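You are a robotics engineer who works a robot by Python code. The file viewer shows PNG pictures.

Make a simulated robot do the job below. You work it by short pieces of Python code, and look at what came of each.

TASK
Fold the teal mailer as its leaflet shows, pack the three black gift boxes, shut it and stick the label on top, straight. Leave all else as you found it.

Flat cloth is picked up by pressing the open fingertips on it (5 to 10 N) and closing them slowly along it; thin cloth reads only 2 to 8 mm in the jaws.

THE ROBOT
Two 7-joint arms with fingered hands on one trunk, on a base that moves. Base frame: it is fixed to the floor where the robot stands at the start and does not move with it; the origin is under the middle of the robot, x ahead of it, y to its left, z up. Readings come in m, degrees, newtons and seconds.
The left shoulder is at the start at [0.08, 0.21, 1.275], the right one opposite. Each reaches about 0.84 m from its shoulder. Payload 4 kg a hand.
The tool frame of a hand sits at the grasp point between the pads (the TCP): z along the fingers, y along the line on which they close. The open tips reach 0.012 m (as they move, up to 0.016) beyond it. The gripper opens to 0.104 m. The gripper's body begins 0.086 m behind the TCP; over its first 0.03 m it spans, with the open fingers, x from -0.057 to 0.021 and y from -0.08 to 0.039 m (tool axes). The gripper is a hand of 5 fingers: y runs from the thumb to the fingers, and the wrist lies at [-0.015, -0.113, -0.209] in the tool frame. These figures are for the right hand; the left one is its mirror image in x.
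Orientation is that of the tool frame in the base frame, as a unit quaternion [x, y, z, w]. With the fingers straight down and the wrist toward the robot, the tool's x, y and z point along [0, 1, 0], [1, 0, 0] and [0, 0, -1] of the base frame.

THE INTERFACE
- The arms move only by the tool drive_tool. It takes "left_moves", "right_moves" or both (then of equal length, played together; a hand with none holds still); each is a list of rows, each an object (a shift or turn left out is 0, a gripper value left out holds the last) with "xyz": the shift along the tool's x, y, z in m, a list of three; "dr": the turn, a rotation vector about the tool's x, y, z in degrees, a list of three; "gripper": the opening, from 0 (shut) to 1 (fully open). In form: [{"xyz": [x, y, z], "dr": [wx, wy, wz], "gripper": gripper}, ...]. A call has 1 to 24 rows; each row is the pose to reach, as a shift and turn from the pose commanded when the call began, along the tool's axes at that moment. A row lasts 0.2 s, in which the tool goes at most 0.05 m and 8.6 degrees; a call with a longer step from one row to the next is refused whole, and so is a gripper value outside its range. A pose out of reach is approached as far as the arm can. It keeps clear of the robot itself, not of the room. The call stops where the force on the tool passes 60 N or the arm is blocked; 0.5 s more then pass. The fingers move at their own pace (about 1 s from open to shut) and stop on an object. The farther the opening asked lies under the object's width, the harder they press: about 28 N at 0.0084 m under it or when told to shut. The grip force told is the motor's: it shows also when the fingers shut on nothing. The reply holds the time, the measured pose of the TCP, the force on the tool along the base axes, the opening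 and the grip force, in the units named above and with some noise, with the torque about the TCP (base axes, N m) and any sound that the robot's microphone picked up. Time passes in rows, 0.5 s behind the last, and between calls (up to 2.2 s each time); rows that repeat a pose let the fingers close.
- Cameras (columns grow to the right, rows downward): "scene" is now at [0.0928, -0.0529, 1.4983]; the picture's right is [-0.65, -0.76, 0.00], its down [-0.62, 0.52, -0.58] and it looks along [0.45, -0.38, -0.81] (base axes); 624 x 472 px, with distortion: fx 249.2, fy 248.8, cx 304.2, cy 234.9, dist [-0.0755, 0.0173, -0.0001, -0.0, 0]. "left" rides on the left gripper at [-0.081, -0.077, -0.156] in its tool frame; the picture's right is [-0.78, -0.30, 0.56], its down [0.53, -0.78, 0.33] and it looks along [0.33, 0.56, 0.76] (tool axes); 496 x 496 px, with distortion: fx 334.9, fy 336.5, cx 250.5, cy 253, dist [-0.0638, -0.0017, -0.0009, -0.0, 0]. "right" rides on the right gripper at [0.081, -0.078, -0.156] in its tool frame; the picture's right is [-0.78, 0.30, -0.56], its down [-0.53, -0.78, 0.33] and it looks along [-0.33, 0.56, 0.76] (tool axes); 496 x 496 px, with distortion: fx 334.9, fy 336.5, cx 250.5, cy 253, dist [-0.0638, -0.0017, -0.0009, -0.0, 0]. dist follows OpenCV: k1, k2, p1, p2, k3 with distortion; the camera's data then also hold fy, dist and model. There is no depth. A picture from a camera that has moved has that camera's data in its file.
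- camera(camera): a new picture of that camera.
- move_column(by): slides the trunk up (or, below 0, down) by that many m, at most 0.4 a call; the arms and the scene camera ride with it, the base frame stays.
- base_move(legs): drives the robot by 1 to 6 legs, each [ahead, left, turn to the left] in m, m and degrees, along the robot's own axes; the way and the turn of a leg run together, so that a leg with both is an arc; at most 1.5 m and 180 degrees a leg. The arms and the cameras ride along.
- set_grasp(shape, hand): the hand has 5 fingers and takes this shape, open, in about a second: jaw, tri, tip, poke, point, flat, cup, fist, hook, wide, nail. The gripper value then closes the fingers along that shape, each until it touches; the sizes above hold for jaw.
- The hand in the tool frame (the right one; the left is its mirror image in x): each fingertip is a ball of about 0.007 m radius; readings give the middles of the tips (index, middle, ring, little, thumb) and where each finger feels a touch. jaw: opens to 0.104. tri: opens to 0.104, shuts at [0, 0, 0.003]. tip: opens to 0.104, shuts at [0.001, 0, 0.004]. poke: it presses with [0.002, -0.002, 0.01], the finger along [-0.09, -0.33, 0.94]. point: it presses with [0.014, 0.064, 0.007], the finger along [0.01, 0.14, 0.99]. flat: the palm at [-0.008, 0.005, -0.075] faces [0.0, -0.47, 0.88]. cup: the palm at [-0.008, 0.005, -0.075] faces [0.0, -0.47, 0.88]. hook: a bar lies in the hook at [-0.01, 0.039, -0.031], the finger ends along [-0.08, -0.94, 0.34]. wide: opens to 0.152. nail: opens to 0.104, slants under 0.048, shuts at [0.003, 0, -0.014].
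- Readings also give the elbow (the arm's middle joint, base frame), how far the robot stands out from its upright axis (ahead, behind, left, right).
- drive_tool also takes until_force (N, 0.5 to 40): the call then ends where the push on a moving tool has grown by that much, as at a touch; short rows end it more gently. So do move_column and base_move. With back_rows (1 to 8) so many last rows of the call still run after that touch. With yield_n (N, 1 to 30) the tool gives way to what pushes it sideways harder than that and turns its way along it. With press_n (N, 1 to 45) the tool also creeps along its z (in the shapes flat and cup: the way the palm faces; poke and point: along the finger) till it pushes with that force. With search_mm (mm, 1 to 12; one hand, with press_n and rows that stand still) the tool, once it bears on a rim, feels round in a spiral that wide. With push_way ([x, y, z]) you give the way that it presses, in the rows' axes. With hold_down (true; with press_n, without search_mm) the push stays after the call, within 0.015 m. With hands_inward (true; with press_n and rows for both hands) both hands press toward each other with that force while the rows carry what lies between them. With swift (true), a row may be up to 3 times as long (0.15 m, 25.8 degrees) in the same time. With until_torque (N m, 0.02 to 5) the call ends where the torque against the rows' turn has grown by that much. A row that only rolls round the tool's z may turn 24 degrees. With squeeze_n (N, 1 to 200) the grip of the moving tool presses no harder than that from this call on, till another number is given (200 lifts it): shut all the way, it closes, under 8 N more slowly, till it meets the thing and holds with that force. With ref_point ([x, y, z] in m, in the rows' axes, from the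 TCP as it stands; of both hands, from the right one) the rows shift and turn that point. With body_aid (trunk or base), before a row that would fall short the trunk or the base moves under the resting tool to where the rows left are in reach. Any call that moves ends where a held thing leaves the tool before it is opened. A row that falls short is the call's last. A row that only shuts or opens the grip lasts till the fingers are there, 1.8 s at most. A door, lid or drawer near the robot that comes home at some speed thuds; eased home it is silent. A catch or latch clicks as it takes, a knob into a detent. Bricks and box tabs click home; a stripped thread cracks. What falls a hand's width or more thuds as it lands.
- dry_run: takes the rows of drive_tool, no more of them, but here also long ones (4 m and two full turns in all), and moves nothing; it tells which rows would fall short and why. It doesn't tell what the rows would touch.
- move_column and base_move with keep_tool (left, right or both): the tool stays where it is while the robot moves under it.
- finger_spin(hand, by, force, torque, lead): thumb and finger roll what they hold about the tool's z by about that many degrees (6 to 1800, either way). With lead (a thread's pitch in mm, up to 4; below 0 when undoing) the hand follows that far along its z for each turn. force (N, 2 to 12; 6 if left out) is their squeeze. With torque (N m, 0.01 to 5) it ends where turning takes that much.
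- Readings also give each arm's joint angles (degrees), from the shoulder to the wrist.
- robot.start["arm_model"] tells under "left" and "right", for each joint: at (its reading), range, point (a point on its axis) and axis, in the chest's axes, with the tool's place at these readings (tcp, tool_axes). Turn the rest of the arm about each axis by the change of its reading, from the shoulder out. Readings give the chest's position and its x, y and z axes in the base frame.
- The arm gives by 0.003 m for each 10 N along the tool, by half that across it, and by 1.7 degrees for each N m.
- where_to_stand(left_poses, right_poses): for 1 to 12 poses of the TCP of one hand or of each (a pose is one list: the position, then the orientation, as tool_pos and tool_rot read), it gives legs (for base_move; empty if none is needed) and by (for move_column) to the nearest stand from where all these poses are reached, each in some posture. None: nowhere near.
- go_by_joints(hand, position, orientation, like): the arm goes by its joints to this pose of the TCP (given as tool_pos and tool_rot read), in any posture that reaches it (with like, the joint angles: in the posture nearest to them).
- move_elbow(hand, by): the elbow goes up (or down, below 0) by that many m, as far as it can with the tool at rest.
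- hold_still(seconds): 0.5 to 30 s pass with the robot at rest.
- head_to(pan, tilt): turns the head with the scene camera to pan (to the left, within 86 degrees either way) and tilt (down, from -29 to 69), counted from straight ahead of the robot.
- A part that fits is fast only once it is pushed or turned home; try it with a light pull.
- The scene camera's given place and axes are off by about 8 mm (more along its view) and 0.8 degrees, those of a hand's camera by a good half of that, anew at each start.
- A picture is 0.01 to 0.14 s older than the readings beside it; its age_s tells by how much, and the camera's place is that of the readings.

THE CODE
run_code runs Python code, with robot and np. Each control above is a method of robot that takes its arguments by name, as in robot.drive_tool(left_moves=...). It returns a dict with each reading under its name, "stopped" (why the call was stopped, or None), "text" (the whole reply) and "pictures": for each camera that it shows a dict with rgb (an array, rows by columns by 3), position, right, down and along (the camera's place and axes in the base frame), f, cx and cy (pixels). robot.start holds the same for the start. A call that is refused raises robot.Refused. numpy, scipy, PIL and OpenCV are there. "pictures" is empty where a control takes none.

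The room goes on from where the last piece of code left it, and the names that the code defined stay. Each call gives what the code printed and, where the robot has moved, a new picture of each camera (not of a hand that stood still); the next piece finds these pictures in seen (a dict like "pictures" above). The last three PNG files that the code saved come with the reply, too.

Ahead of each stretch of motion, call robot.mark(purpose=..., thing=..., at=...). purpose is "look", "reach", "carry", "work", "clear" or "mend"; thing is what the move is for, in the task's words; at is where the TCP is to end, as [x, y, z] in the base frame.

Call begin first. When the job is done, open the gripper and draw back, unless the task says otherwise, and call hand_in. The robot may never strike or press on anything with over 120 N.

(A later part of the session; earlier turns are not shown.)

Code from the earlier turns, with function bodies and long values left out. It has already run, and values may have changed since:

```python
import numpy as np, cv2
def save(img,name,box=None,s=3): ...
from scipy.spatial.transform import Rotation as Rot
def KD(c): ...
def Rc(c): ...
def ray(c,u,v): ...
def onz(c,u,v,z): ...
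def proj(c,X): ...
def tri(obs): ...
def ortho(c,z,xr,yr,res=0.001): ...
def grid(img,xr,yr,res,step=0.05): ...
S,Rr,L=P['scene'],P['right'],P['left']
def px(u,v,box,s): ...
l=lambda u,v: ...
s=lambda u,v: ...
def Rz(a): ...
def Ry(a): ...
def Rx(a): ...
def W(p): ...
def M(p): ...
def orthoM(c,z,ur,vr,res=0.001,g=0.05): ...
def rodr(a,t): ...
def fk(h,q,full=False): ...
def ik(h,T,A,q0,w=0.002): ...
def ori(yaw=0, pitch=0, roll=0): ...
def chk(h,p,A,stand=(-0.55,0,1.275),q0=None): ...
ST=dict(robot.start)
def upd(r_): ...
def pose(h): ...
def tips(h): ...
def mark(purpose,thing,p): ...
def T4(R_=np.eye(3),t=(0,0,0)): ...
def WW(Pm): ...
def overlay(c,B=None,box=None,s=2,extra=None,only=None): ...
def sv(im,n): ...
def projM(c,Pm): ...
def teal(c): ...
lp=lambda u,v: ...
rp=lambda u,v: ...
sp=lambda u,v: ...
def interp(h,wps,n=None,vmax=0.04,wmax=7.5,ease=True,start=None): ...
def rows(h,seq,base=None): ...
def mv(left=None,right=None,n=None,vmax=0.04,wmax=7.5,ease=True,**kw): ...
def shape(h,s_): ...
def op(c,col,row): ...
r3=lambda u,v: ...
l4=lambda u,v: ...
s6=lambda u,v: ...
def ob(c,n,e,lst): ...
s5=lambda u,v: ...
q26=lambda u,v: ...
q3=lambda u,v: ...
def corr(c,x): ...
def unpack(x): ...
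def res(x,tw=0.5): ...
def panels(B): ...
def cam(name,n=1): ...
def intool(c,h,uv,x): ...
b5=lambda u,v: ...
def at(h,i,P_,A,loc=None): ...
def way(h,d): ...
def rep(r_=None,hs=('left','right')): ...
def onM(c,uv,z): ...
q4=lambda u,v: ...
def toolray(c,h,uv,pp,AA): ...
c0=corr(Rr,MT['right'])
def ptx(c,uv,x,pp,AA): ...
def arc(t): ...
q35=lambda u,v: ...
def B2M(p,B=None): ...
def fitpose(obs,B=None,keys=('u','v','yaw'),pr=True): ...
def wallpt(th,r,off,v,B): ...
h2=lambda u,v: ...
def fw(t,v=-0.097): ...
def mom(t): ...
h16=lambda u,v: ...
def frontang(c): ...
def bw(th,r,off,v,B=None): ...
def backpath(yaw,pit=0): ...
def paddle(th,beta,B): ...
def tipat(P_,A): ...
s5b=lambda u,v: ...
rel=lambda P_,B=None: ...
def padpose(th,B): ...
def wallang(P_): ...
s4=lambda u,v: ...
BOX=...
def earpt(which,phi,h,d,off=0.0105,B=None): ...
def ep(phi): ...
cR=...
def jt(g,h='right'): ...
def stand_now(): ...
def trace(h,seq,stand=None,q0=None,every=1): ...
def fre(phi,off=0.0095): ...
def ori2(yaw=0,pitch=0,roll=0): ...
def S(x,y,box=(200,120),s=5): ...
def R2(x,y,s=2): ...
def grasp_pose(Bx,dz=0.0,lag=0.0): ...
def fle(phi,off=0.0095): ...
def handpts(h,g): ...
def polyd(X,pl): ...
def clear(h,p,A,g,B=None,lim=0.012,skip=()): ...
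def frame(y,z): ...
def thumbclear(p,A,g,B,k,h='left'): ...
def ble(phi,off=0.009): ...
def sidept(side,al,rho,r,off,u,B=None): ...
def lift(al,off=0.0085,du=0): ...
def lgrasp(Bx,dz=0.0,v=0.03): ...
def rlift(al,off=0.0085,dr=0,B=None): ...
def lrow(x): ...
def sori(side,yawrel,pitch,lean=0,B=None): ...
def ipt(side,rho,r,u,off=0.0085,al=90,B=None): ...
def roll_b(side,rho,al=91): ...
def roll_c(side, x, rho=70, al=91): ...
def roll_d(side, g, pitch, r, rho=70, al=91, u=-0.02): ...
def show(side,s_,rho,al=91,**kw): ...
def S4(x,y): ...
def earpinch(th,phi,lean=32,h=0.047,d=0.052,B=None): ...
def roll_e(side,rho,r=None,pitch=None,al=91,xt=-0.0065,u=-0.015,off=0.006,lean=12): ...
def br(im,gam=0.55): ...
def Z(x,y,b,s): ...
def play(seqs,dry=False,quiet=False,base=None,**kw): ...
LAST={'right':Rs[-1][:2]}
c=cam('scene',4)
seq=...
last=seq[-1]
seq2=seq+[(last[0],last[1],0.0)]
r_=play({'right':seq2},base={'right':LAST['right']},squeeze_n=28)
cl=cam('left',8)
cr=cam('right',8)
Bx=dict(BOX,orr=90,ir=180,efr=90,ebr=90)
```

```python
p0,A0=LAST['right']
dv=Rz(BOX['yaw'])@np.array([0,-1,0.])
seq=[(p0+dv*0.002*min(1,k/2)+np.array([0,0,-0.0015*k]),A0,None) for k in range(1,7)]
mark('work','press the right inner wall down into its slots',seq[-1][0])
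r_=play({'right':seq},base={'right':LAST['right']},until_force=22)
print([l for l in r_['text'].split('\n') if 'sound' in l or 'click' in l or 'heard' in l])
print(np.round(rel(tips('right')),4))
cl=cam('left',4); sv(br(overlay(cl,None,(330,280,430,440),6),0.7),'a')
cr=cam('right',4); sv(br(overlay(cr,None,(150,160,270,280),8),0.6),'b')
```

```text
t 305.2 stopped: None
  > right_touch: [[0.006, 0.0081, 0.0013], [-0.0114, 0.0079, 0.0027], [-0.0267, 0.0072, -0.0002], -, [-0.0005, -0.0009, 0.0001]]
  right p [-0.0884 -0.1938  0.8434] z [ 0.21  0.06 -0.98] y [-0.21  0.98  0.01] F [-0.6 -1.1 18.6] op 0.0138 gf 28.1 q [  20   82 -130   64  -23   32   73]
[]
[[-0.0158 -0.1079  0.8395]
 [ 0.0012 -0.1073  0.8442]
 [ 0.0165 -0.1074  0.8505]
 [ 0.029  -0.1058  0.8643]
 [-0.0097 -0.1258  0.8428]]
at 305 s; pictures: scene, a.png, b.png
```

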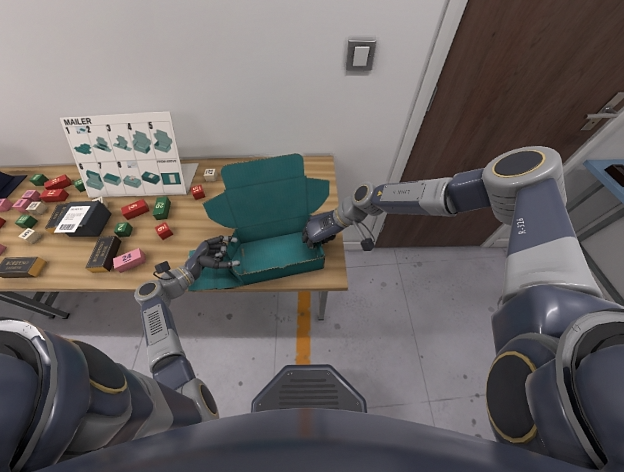

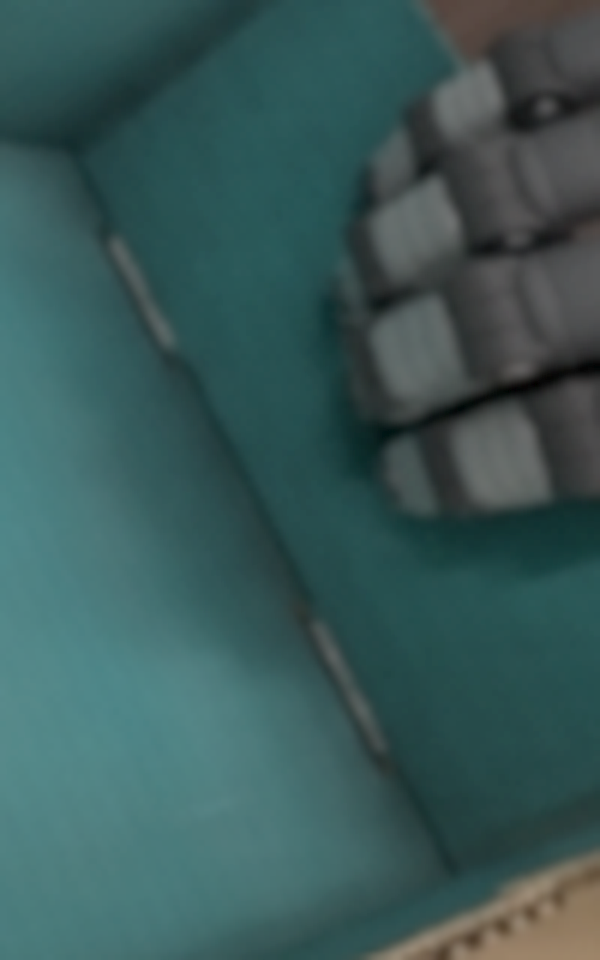

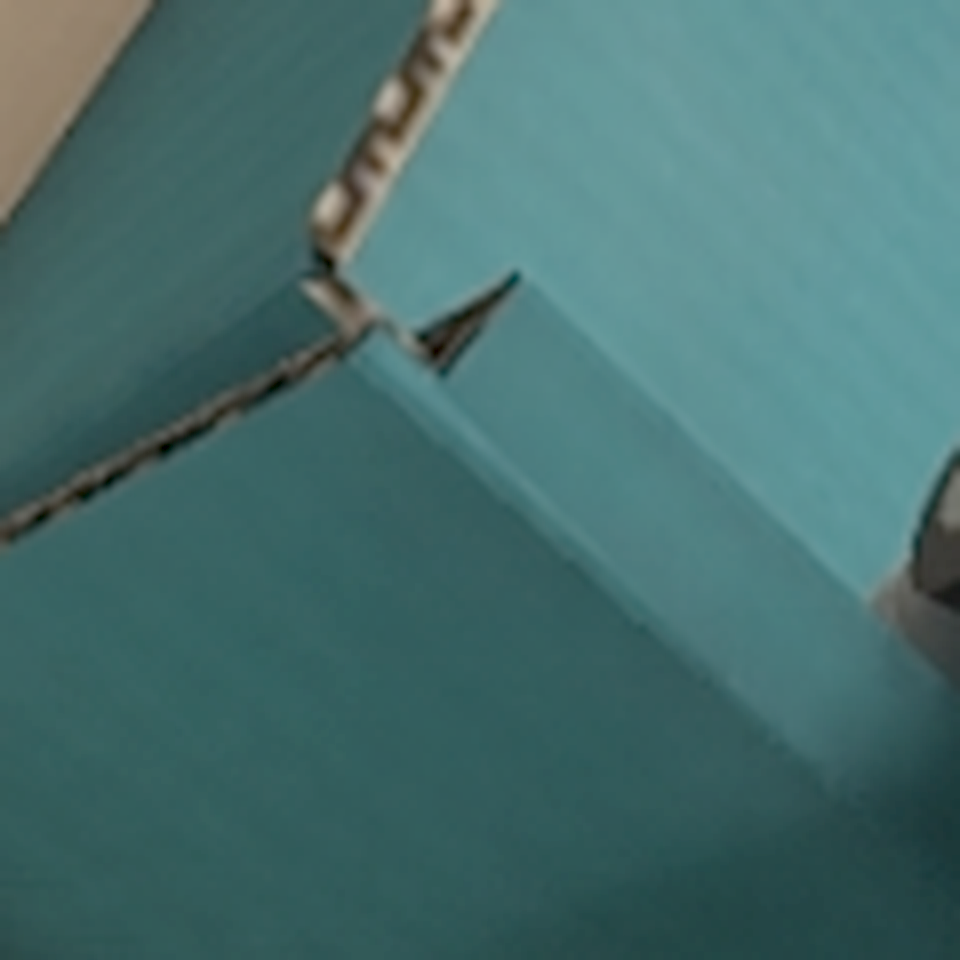

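```python
import os
cams_=[(k,v) for k,v in list(globals().items()) if isinstance(v,dict) and 'rgb' in v]
Pn=panels(dict(BOX,orr=90,ir=180))
for k,v in cams_:
    print(k,v['rgb'].shape,np.round(M(v['position']),3))
print(os.listdir('.'))
print(Pn['ir'], Pn['slot0'],Pn['slot1'],Pn['slot2'],Pn['slot3'])
```

```text
Rr (496, 496, 3) [-0.343 -0.057  1.155]
L (496, 496, 3) [-0.284  0.151  1.085]
c (472, 624, 3) [-0.5   -0.156  1.496]
S1 (472, 624, 3) [-0.555  0.187  1.498]
L1 (496, 496, 3) [-0.284  0.151  1.085]
cR (496, 496, 3) [-0.134 -0.422  1.033]
cL (496, 496, 3) [-0.253 -0.002  0.93 ]
cS (472, 624, 3) [-0.482 -0.156  1.369]
cL2 (496, 496, 3) [-0.091  0.083  0.97 ]
c0 (496, 496, 3) [-0.342 -0.065  1.151]
cl (496, 496, 3) [-0.234  0.161  0.99 ]
cs (472, 624, 3) [-0.499 -0.156  1.496]
cr (496, 496, 3) [-0.175 -0.295  0.974]
['now.json', '.link', '.new', 'a.png', '.mark', 'c.png', '.shown', 'printed.txt', 'pics', 'b.png']
[[-0.1511 -0.2038  0.8809]
 [-0.0081 -0.1728  0.8809]
 [-0.0101 -0.1732  0.8046]
 [-0.1491 -0.2034  0.8046]] [[-0.1049  0.0425  0.8025]
 [-0.0742  0.0492  0.8025]
 [-0.0753  0.0542  0.8025]
 [-0.106   0.0476  0.8025]] [[-0.0563 -0.1811  0.8025]
 [-0.0256 -0.1745  0.8025]
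 [-0.0245 -0.1795  0.8025]
 [-0.0553 -0.1862  0.8025]] [[-0.1523  0.0323  0.8025]
 [-0.183   0.0256  0.8025]
 [-0.1841  0.0306  0.8025]
 [-0.1534  0.0373  0.8025]] [[-0.1037 -0.1914  0.8025]
 [-0.1344 -0.1981  0.8025]
 [-0.1333 -0.2031  0.8025]
 [-0.1026 -0.1965  0.8025]]
at 305 s; pictures: none, as the robot has not moved
```

```python
sv(br(overlay(cR,None,None,2),0.7),'a'); sv(br(overlay(Rr,None,None,2),0.7),'b'); sv(br(overlay(c0,None,None,2),0.7),'c')
```

```text
at 305 s; pictures: a.png, b.png, c.png
```

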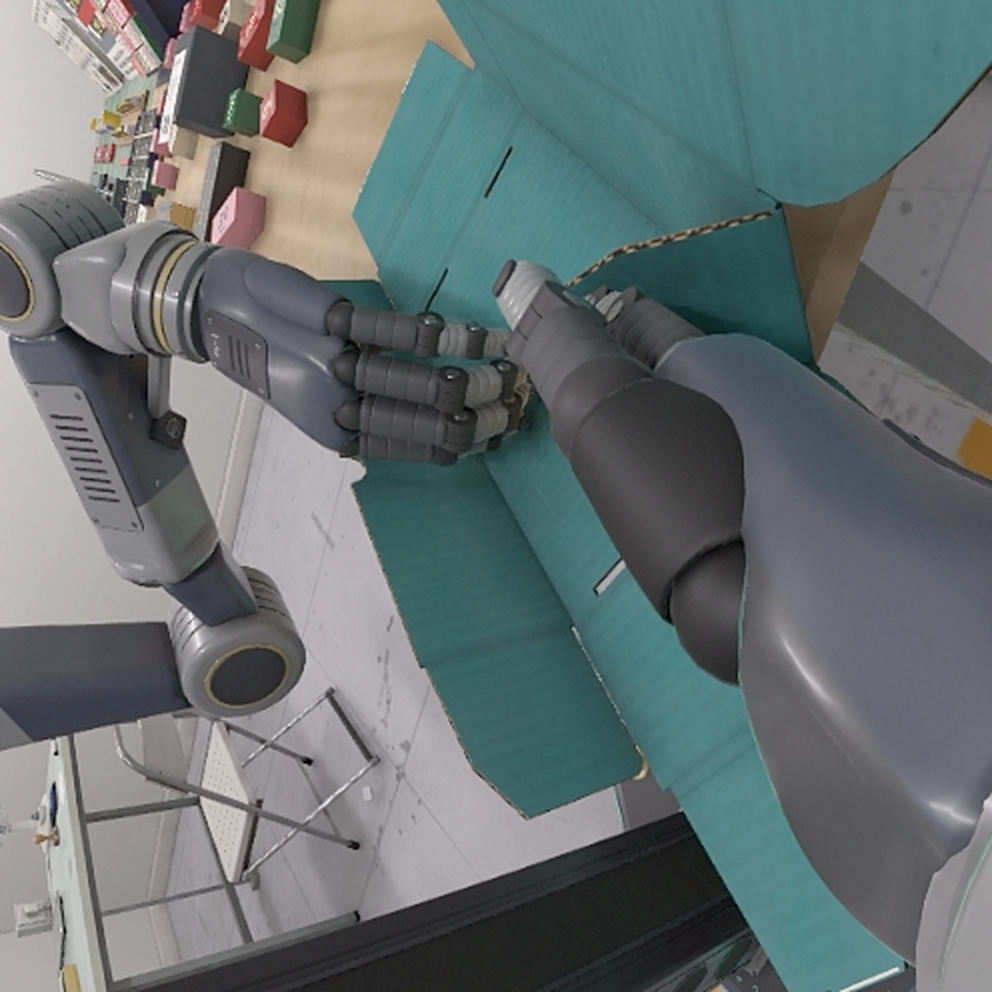

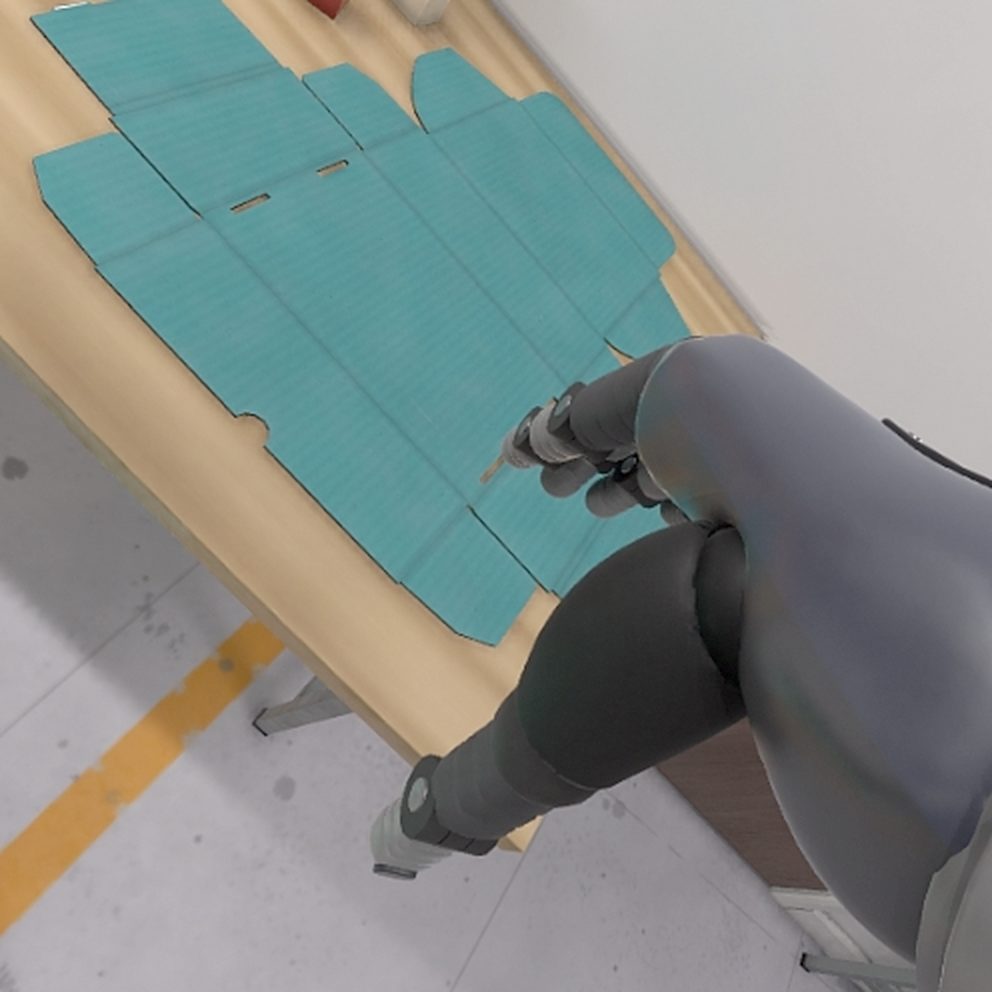

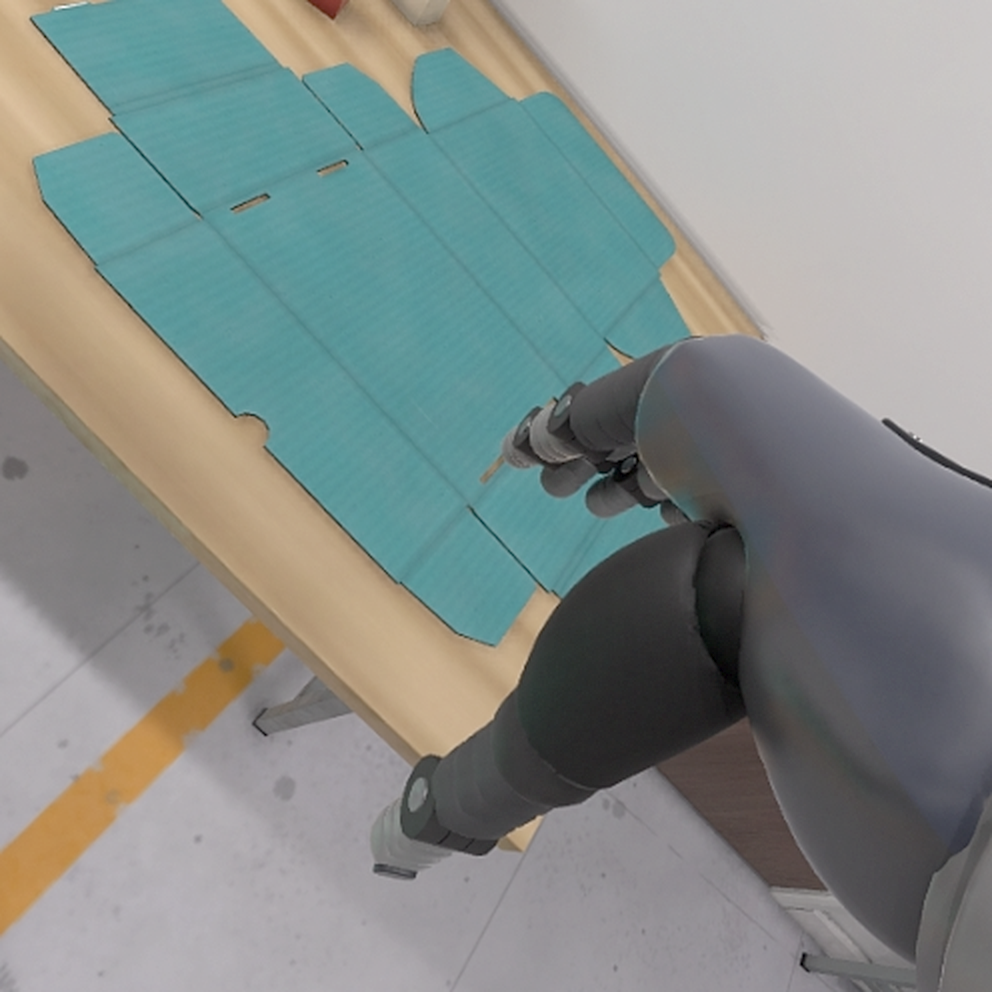

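```python
p0,A0=LAST['right']
seq=[(p0+dv*0.001*k+np.array([0,0,-0.0006*k]),A0,None) for k in range(1,5)]
mark('work','press the right inner wall out against the ears',seq[-1][0])
r_=play({'right':seq},base={'right':LAST['right']},until_force=10)
rep(None,('left',))
print(np.round(rel(tips('right')),4))
cl=cam('left',4); sv(br(overlay(cl,None,(330,280,430,440),6),0.7),'a')
cr=cam('right',4); sv(br(overlay(cr,None,(150,160,270,280),8),0.6),'b')
```

```text
t 306.2 stopped: None
  > right_touch: [[0.0057, 0.0095, 0.0016], [-0.0107, 0.0089, 0.0021], [-0.028, 0.0092, -0.0013], [-0.0431, 0.0093, -0.0125], [-0.0005, 0.0, -0.0001]]
  right p [-0.0882 -0.1955  0.8421] z [ 0.21  0.06 -0.98] y [-0.21  0.98  0.02] F [-0.8  2.6 22.7] op 0.0144 gf 27.8 q [  20   81 -130   63  -23   33   72]
  left p [-0.1316  0.0539  0.8754] z [ 0.21 -0.94 -0.26] y [0.98 0.21 0.01] F [ 1.1  2.  11.2] op 0.0714 gf 0.8 q [ 53   4 -18  71  84 -72 -22]
[[-0.0156 -0.1093  0.8389]
 [ 0.0011 -0.1091  0.843 ]
 [ 0.0169 -0.1076  0.8492]
 [ 0.03   -0.1083  0.8635]
 [-0.0096 -0.1268  0.8429]]
at 306 s; pictures: scene, a.png, b.png
```

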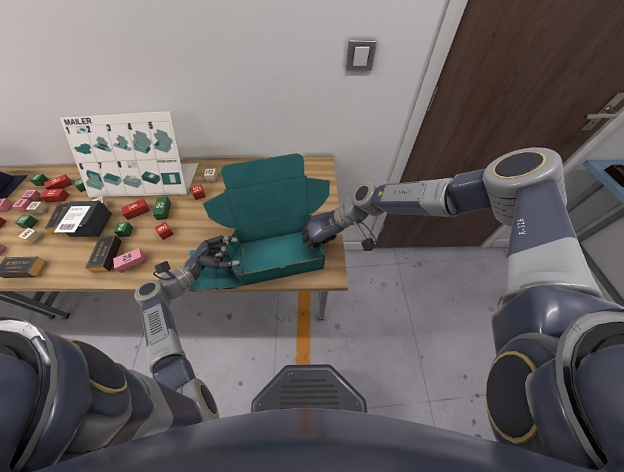

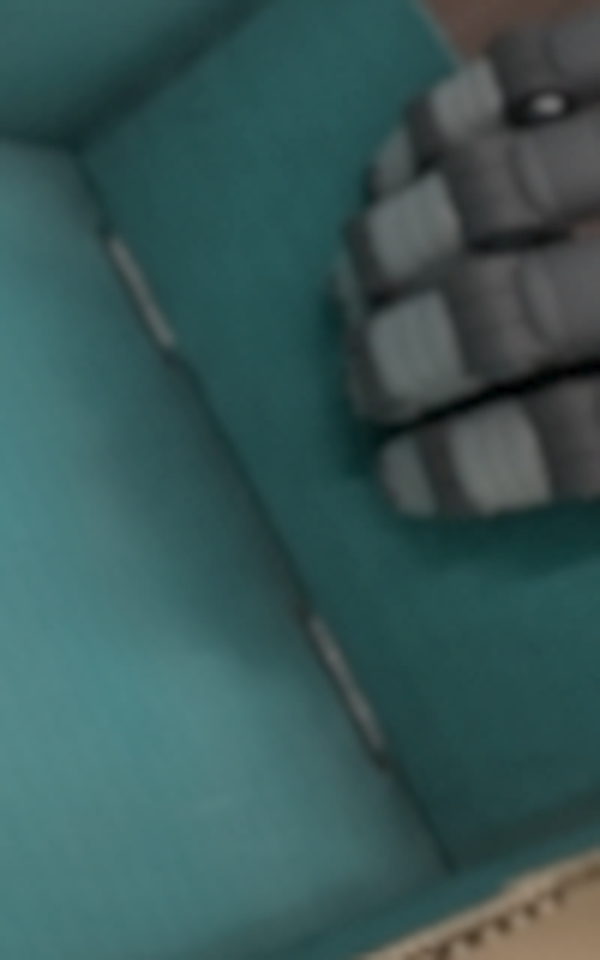

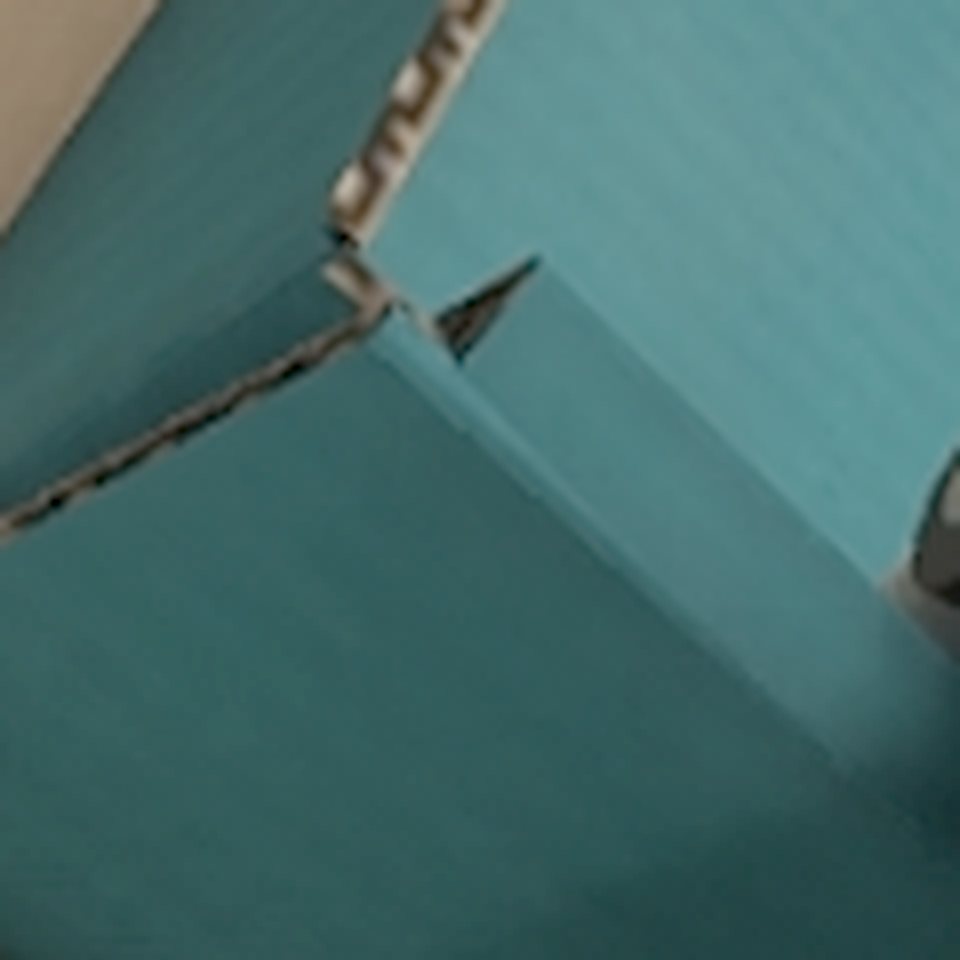

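```python
p0,A0=LAST['right']
piv=np.array([0,0.004,0.001])
ax=Rz(BOX['yaw'])@np.array([1,0,0.])
def tilt(a):
    A=Rot.from_rotvec(-ax*np.radians(a)).as_matrix()@A0
    return (p0+A0@piv-A@piv+np.array([0,0,-0.0001*a]),A,None)
seq=[tilt(a) for a in (3,6,9,12,15,18)]
print(np.round(seq[-1][1],2), np.round(rel(seq[-1][0]),4))
Bx=dict(BOX,orr=90,ir=180,efr=90,ebr=90)
pm,Am=pose('right'); Ae=seq[-1][1]
print(clear('right',pm+Am@piv-Ae@piv,Ae,0.03,Bx,lim=0.02))
trace('right',seq,every=5)
play({'right':seq},base={'right':LAST['right']},dry=True);
```

```text
[[-0.94 -0.2   0.27]
 [-0.27  0.93 -0.25]
 [-0.2  -0.31 -0.93]] [-0.0099 -0.1248  0.8299]
{'efr': ('idx_t', -4), 'ebr': ('mid_t', -2), 'orr': ('idx_t', 0), 'ir': ('idx_t', -7)}
0 [  18   82 -133   62  -24   32   75] 0.0 0.0 elb [-0.25 -0.47  1.25] wr [-0.09 -0.31  1.04]
5 [   4   91 -146   65  -30   25   95] 0.0 0.0 elb [-0.23 -0.39  1.29] wr [-0.11 -0.25  1.06]
DRY 6 every row is in reach
at 306 s; pictures: scene
```

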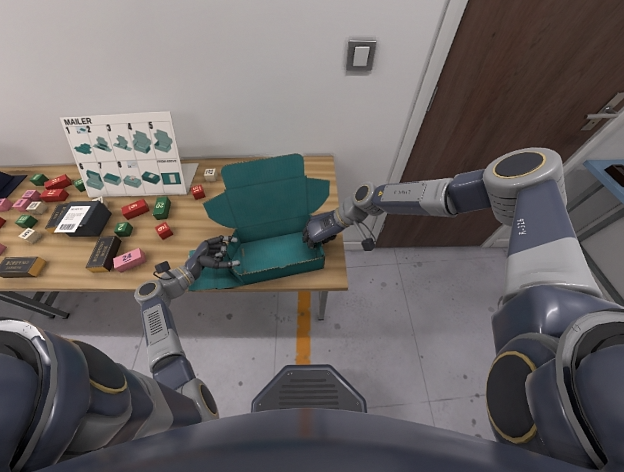

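```python
mark('work','press the right inner wall down into its slots',seq[-1][0])
r_=play({'right':seq},base={'right':LAST['right']},until_force=18)
print(np.round(rel(tips('right')),4), r_['right_ft_torque'])
cl=cam('left',4); sv(br(overlay(cl,None,(330,280,430,440),6),0.7),'a')
cr=cam('right',4); sv(br(overlay(cr,None,(100,100,340,340),4),0.6),'b')
```

```text
t 307.8 stopped: None
  > right_touch: [[0.0062, 0.0078, 0.0015], [-0.0092, 0.0084, 0.0059], [-0.0274, 0.0055, 0.0001], -, [0.0004, -0.0035, 0.0006]]
  right p [-0.0876 -0.1936  0.8429] z [ 0.27 -0.23 -0.93] y [-0.2   0.94 -0.29] F [-2.7  1.7 23.7] op 0.0145 gf 28.0 q [   7   91 -142   67  -38   26  100]
[[-0.0144 -0.1093  0.8369]
 [ 0.0017 -0.1088  0.8395]
 [ 0.0173 -0.1072  0.8469]
 [ 0.0299 -0.1015  0.8597]
 [-0.0078 -0.1271  0.8444]] [0.29, 0.0, 0.1]
at 308 s; pictures: scene, right, a.png, b.png
```

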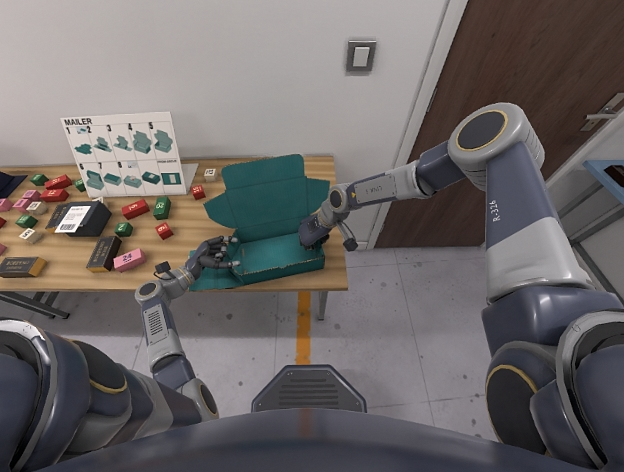

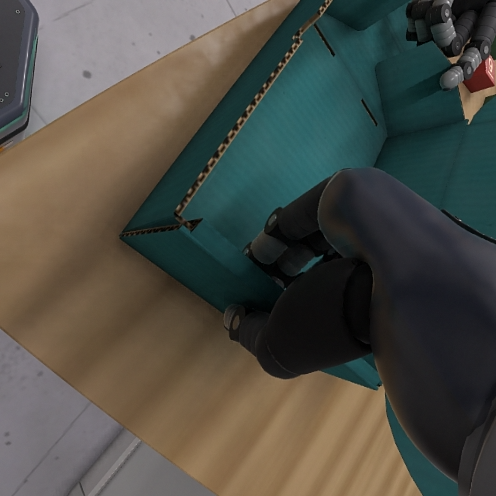

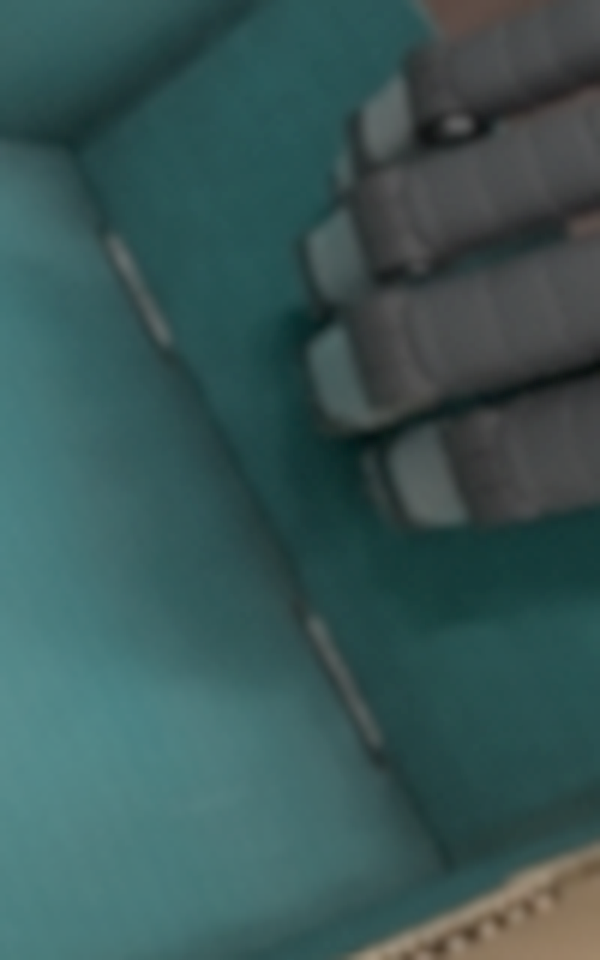

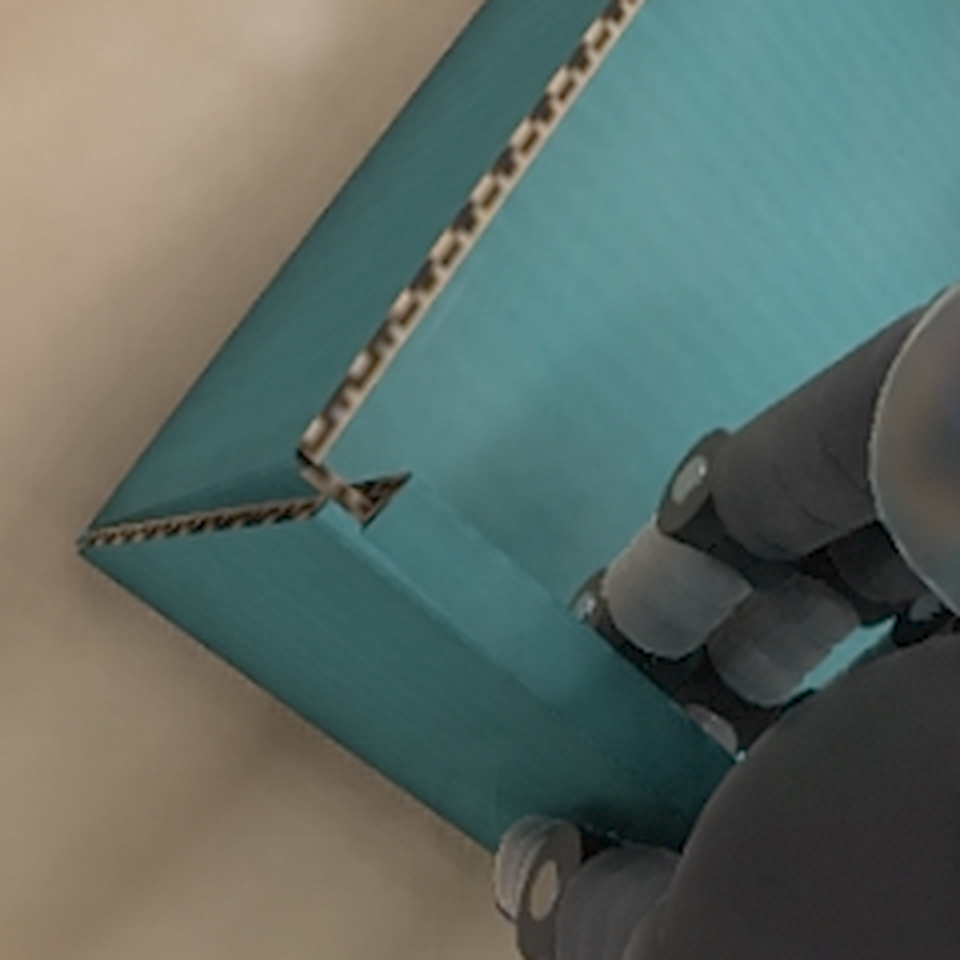

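```python
cr=cam('right',8); cl=cam('left',8); cs=cam('scene',8)
Bx=dict(BOX,orr=90,ir=180,efr=90,ebr=90)
sv(br(overlay(cr,None,(110,180,230,260),9),0.6),'a')
sv(br(overlay(cr,Bx,(80,0,496,420),2.3,only=('floor','front','back','orr','ir','slot0','slot2','efr','ebr')),0.7),'b')
sv(br(overlay(cl,Bx,(130,190,496,496),2.8,only=('floor','front','back','orr','ir','slot1','slot3','efl')),0.7),'c')
print(ST['right_fingertips'],ST['right_touch'])
```

```text
[[0.0059, 0.0119, 0.0014], [-0.0103, 0.0117, 0.0023], [-0.0272, 0.0112, -0.0017], [-0.0425, 0.0131, -0.0125], [-0.0011, -0.0072, 0.0009]] [[0.0062, 0.0078, 0.0015], [-0.0092, 0.0084, 0.0059], [-0.0274, 0.0055, 0.0001], None, [0.0004, -0.0035, 0.0006]]
at 308 s; pictures: a.png, b.png, c.png
```

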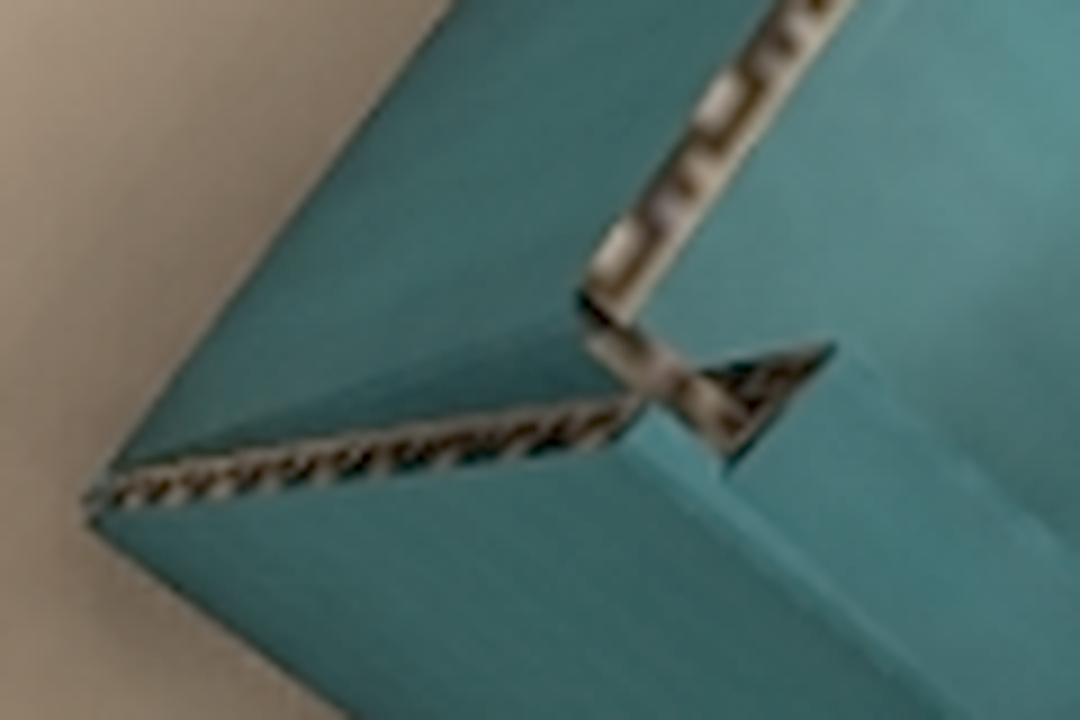

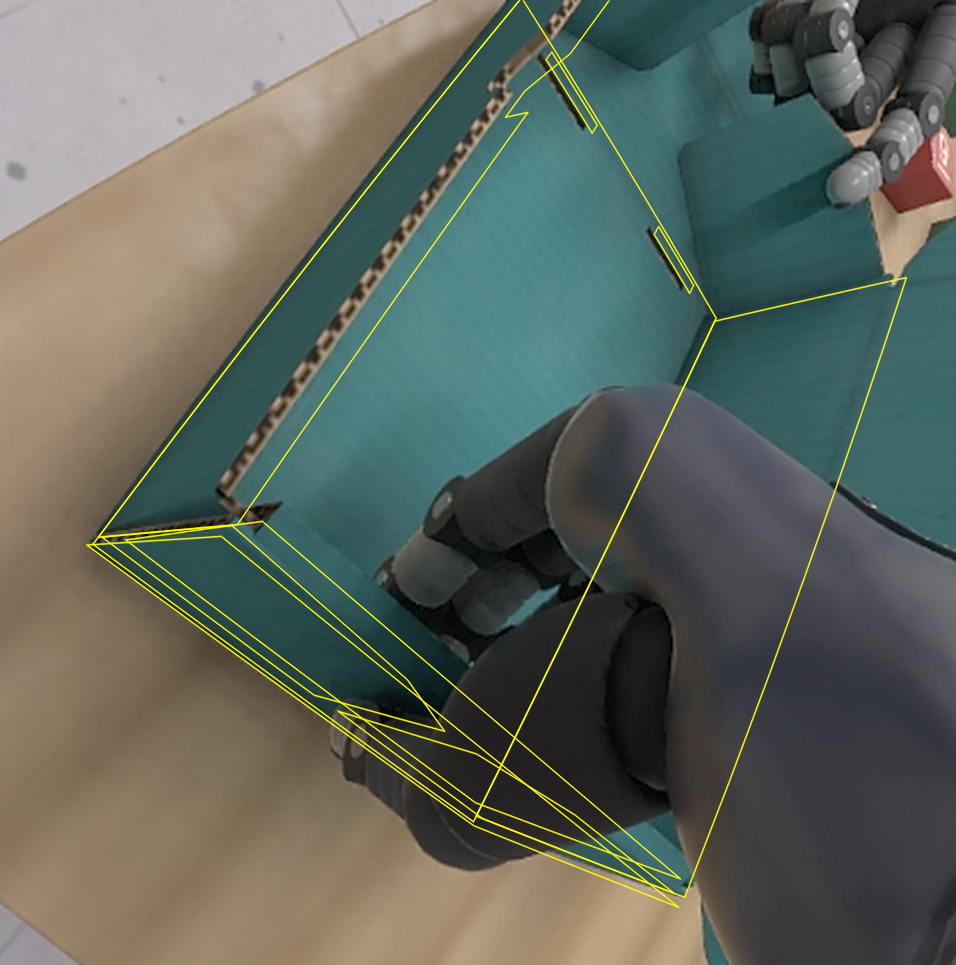

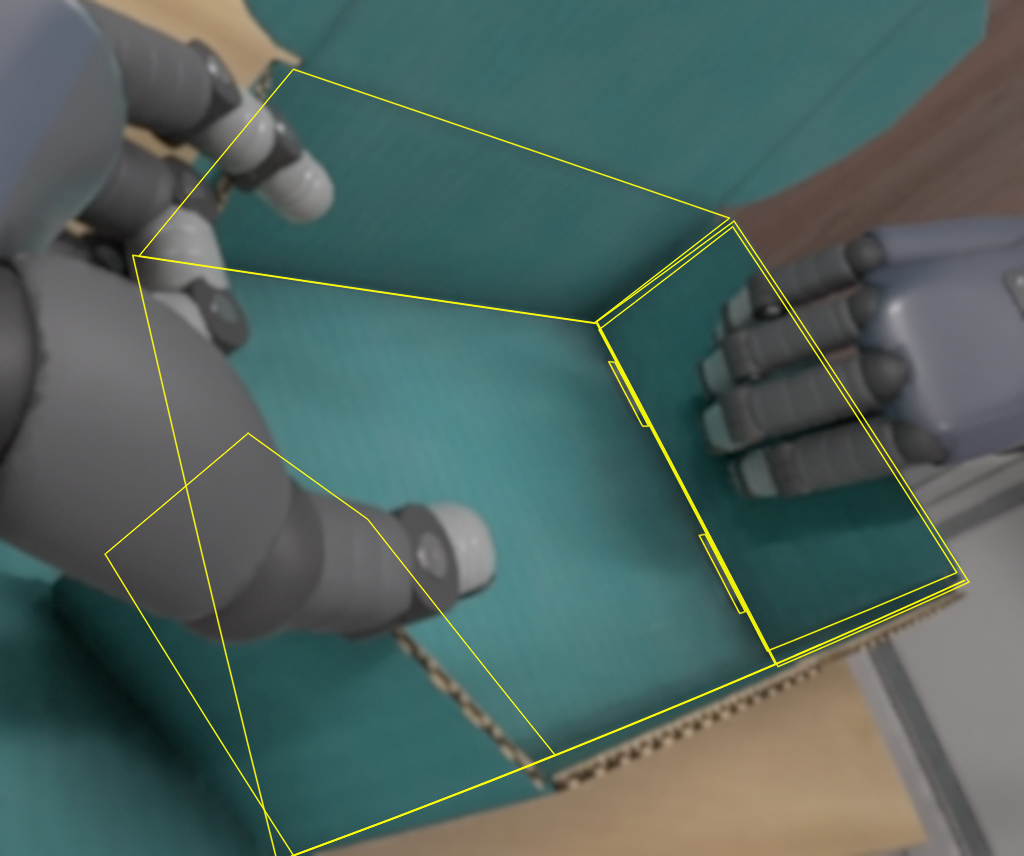

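```python
def nudge(h,d,n,g=None):
    p,A=pose(h); return [(p+np.array(d,float)*(k+1)/n,A,g) for k in range(n)]
pl0=LAST['left']; pr0=LAST['right']
print(np.round(pl0[0]-pose('left')[0],4))
sl=[(pl0[0]+np.array([0,0,-0.0012*k]),pl0[1],None) for k in range(0,6)]
sr=[(pr0[0],pr0[1],0.0) for k in range(6)]
mark('work','hold the front and back walls upright',sl[-1][0])
r_=play({'left':sl,'right':sr},base={'left':pl0,'right':pr0},squeeze_n=9,until_force=14)
print(np.round(rel(tips('right')),4), r_['right_ft_torque'])
cl=cam('left',4); sv(br(overlay(cl,None,(310,260,450,450),5),0.7),'a')
cr=cam('right',4); sv(br(overlay(cr,None,(110,180,230,260),9),0.6),'b')
```

```text
[ 0.001  -0.0008 -0.004 ]
t 309.3 stopped: None
  > left_touch: [[0.0008, 0.0439, -0.0096], [0.0133, 0.0218, -0.0248], -, -, [0.0004, -0.0462, -0.0165]]
  > right_touch: [[0.0054, 0.009, 0.0034], [-0.0101, 0.0087, 0.0037], [-0.0275, 0.0077, 0.0015], -, [-0.0005, -0.0015, 0.0006]]
  left p [-0.1314  0.0557  0.8725] z [ 0.21 -0.94 -0.26] y [0.98 0.21 0.02] F [-1.5  0.9 20.8] op 0.0717 gf 0.5 q [ 53   5 -18  70  84 -72 -23]
  right p [-0.0881 -0.1944  0.8366] z [ 0.28 -0.24 -0.93] y [-0.2   0.93 -0.3 ] F [-1.4  4.6  9.5] op 0.0155 gf 8.6 q [   6   90 -142   67  -39   25  101]
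[[-0.0145 -0.1087  0.8292]
 [ 0.0019 -0.1086  0.8321]
 [ 0.0172 -0.1065  0.8395]
 [ 0.0292 -0.1005  0.8533]
 [-0.0098 -0.1279  0.8386]] [0.08, -0.06, 0.09]
at 309 s; pictures: scene, right, a.png, b.png
```

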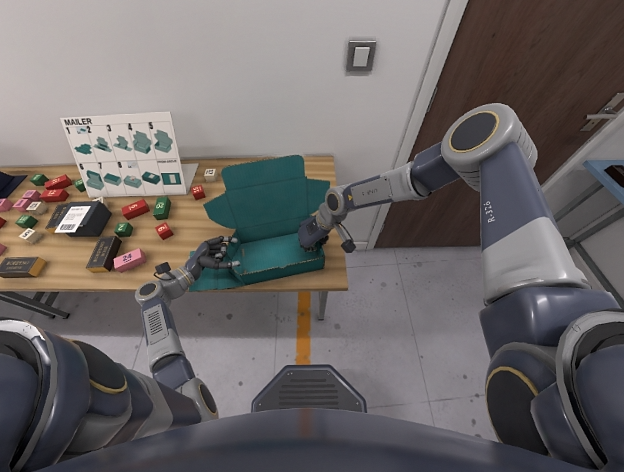

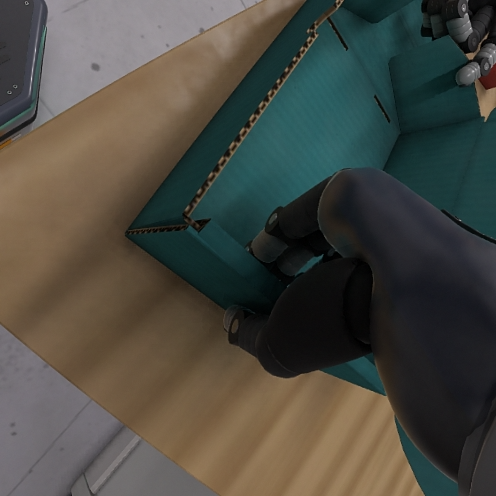

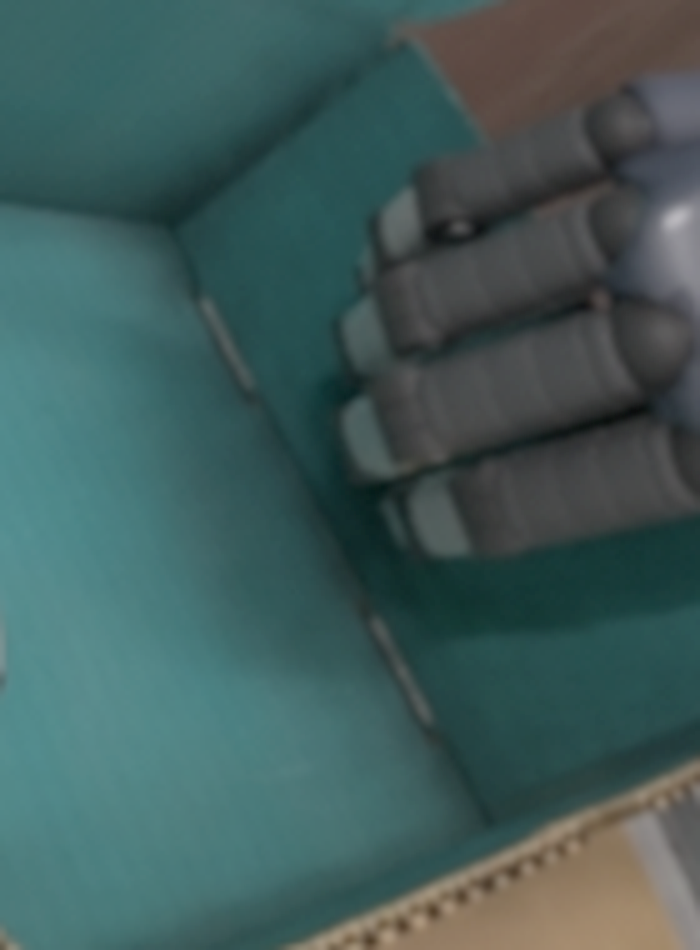

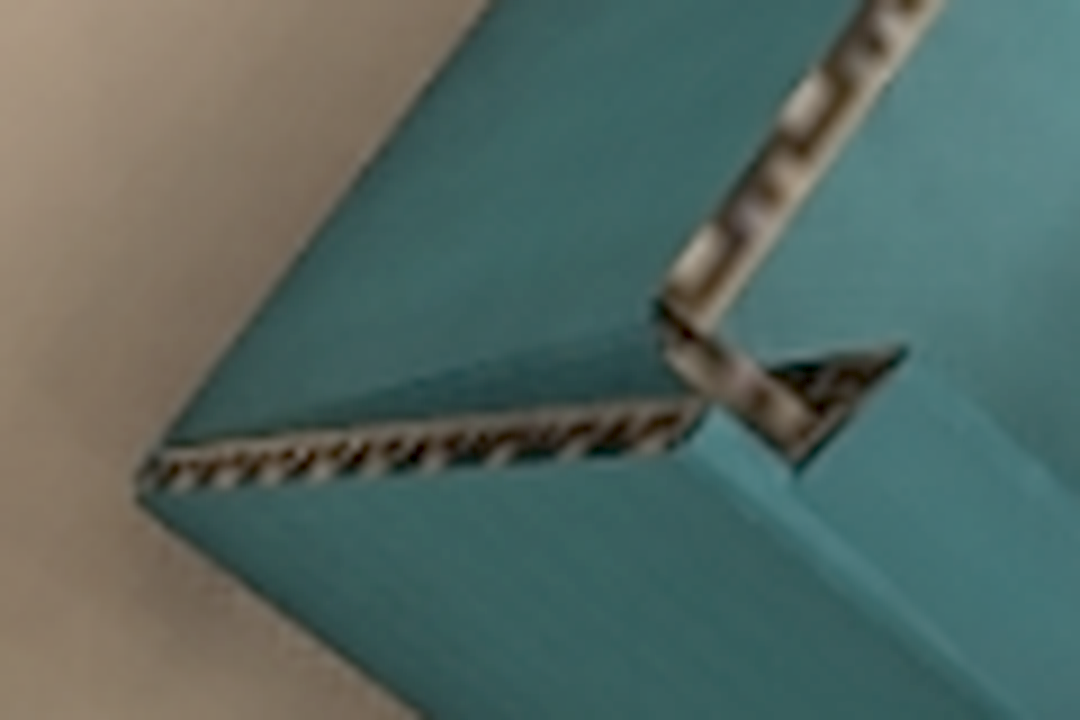

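```python
A1=sori('r',90,2,1)
p1=B2M((-0.0085,-0.1220,0.8315))
print(clear('right',p1,A1,0.08,dict(BOX,orr=90,ir=180,efr=90,ebr=90),lim=0.03))
seq=interp('right',[(p1,A1,0.0)],n=5,start=LAST['right'])
trace('right',seq,every=4)
mark('work','pinch the right inner wall against the ears',p1)
r_=play({'right':seq},base={'right':LAST['right']})
r_=play({'right':[(p1,A1,0.0)]},base={'right':LAST['right']},squeeze_n=30)
print(np.round(rel(tips('right')),4), r_['right_ft_torque'])
cl=cam('left',4); sv(br(overlay(cl,None,(310,260,450,450),5),0.7),'a')
```

```text
{'floor': ('idx_t', 17), 'lid': ('lit', 30), 'efr': ('idx_t', 0), 'ebr': ('mid_t', 1), 'orr': ('th_t', 3), 'ir': ('idx_t', -3), 'table': ('idx_t', 21)}
0 [   8   87 -139   63  -37   30   96] 0.0 0.0 elb [-0.23 -0.42  1.27] wr [-0.1  -0.26  1.06]
4 [  15   76 -124   46  -27   51   79] 0.0 0.0 elb [-0.25 -0.46  1.21] wr [-0.05 -0.31  1.04]
t 310.9 stopped: None
  > right_touch: [[0.0057, 0.0074, 0.0017], [-0.0113, 0.0083, 0.0029], [-0.0277, 0.0097, 0.0002], -, [0.0004, -0.0012, 0.0025]]
  right p [-0.0867 -0.1944  0.8358] z [ 0.01  0.04 -1.  ] y [-0.21  0.98  0.04] F [-2.1  0.4  4. ] op 0.0137 gf 8.9 q [  16   76 -123   49  -30   51   81]
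t 311.6 stopped: None
  > right_touch: [[0.0065, 0.0078, 0.0022], [-0.0085, 0.0084, 0.003], [-0.0267, 0.009, -0.0006], -, [-0.0002, -0.0015, 0.0015]]
  right p [-0.0866 -0.1944  0.8356] z [ 0.01  0.04 -1.  ] y [-0.21  0.98  0.04] F [0.6 1.7 4.5] op 0.0116 gf 28.1 q [  16   76 -123   49  -30   51   81]
[[-0.0134 -0.1092  0.8335]
 [ 0.0019 -0.1075  0.8336]
 [ 0.0186 -0.1084  0.8364]
 [ 0.0335 -0.1069  0.8502]
 [-0.0077 -0.1273  0.8337]] [0.05, -0.08, 0.16]
at 312 s; pictures: scene, right, a.png
```

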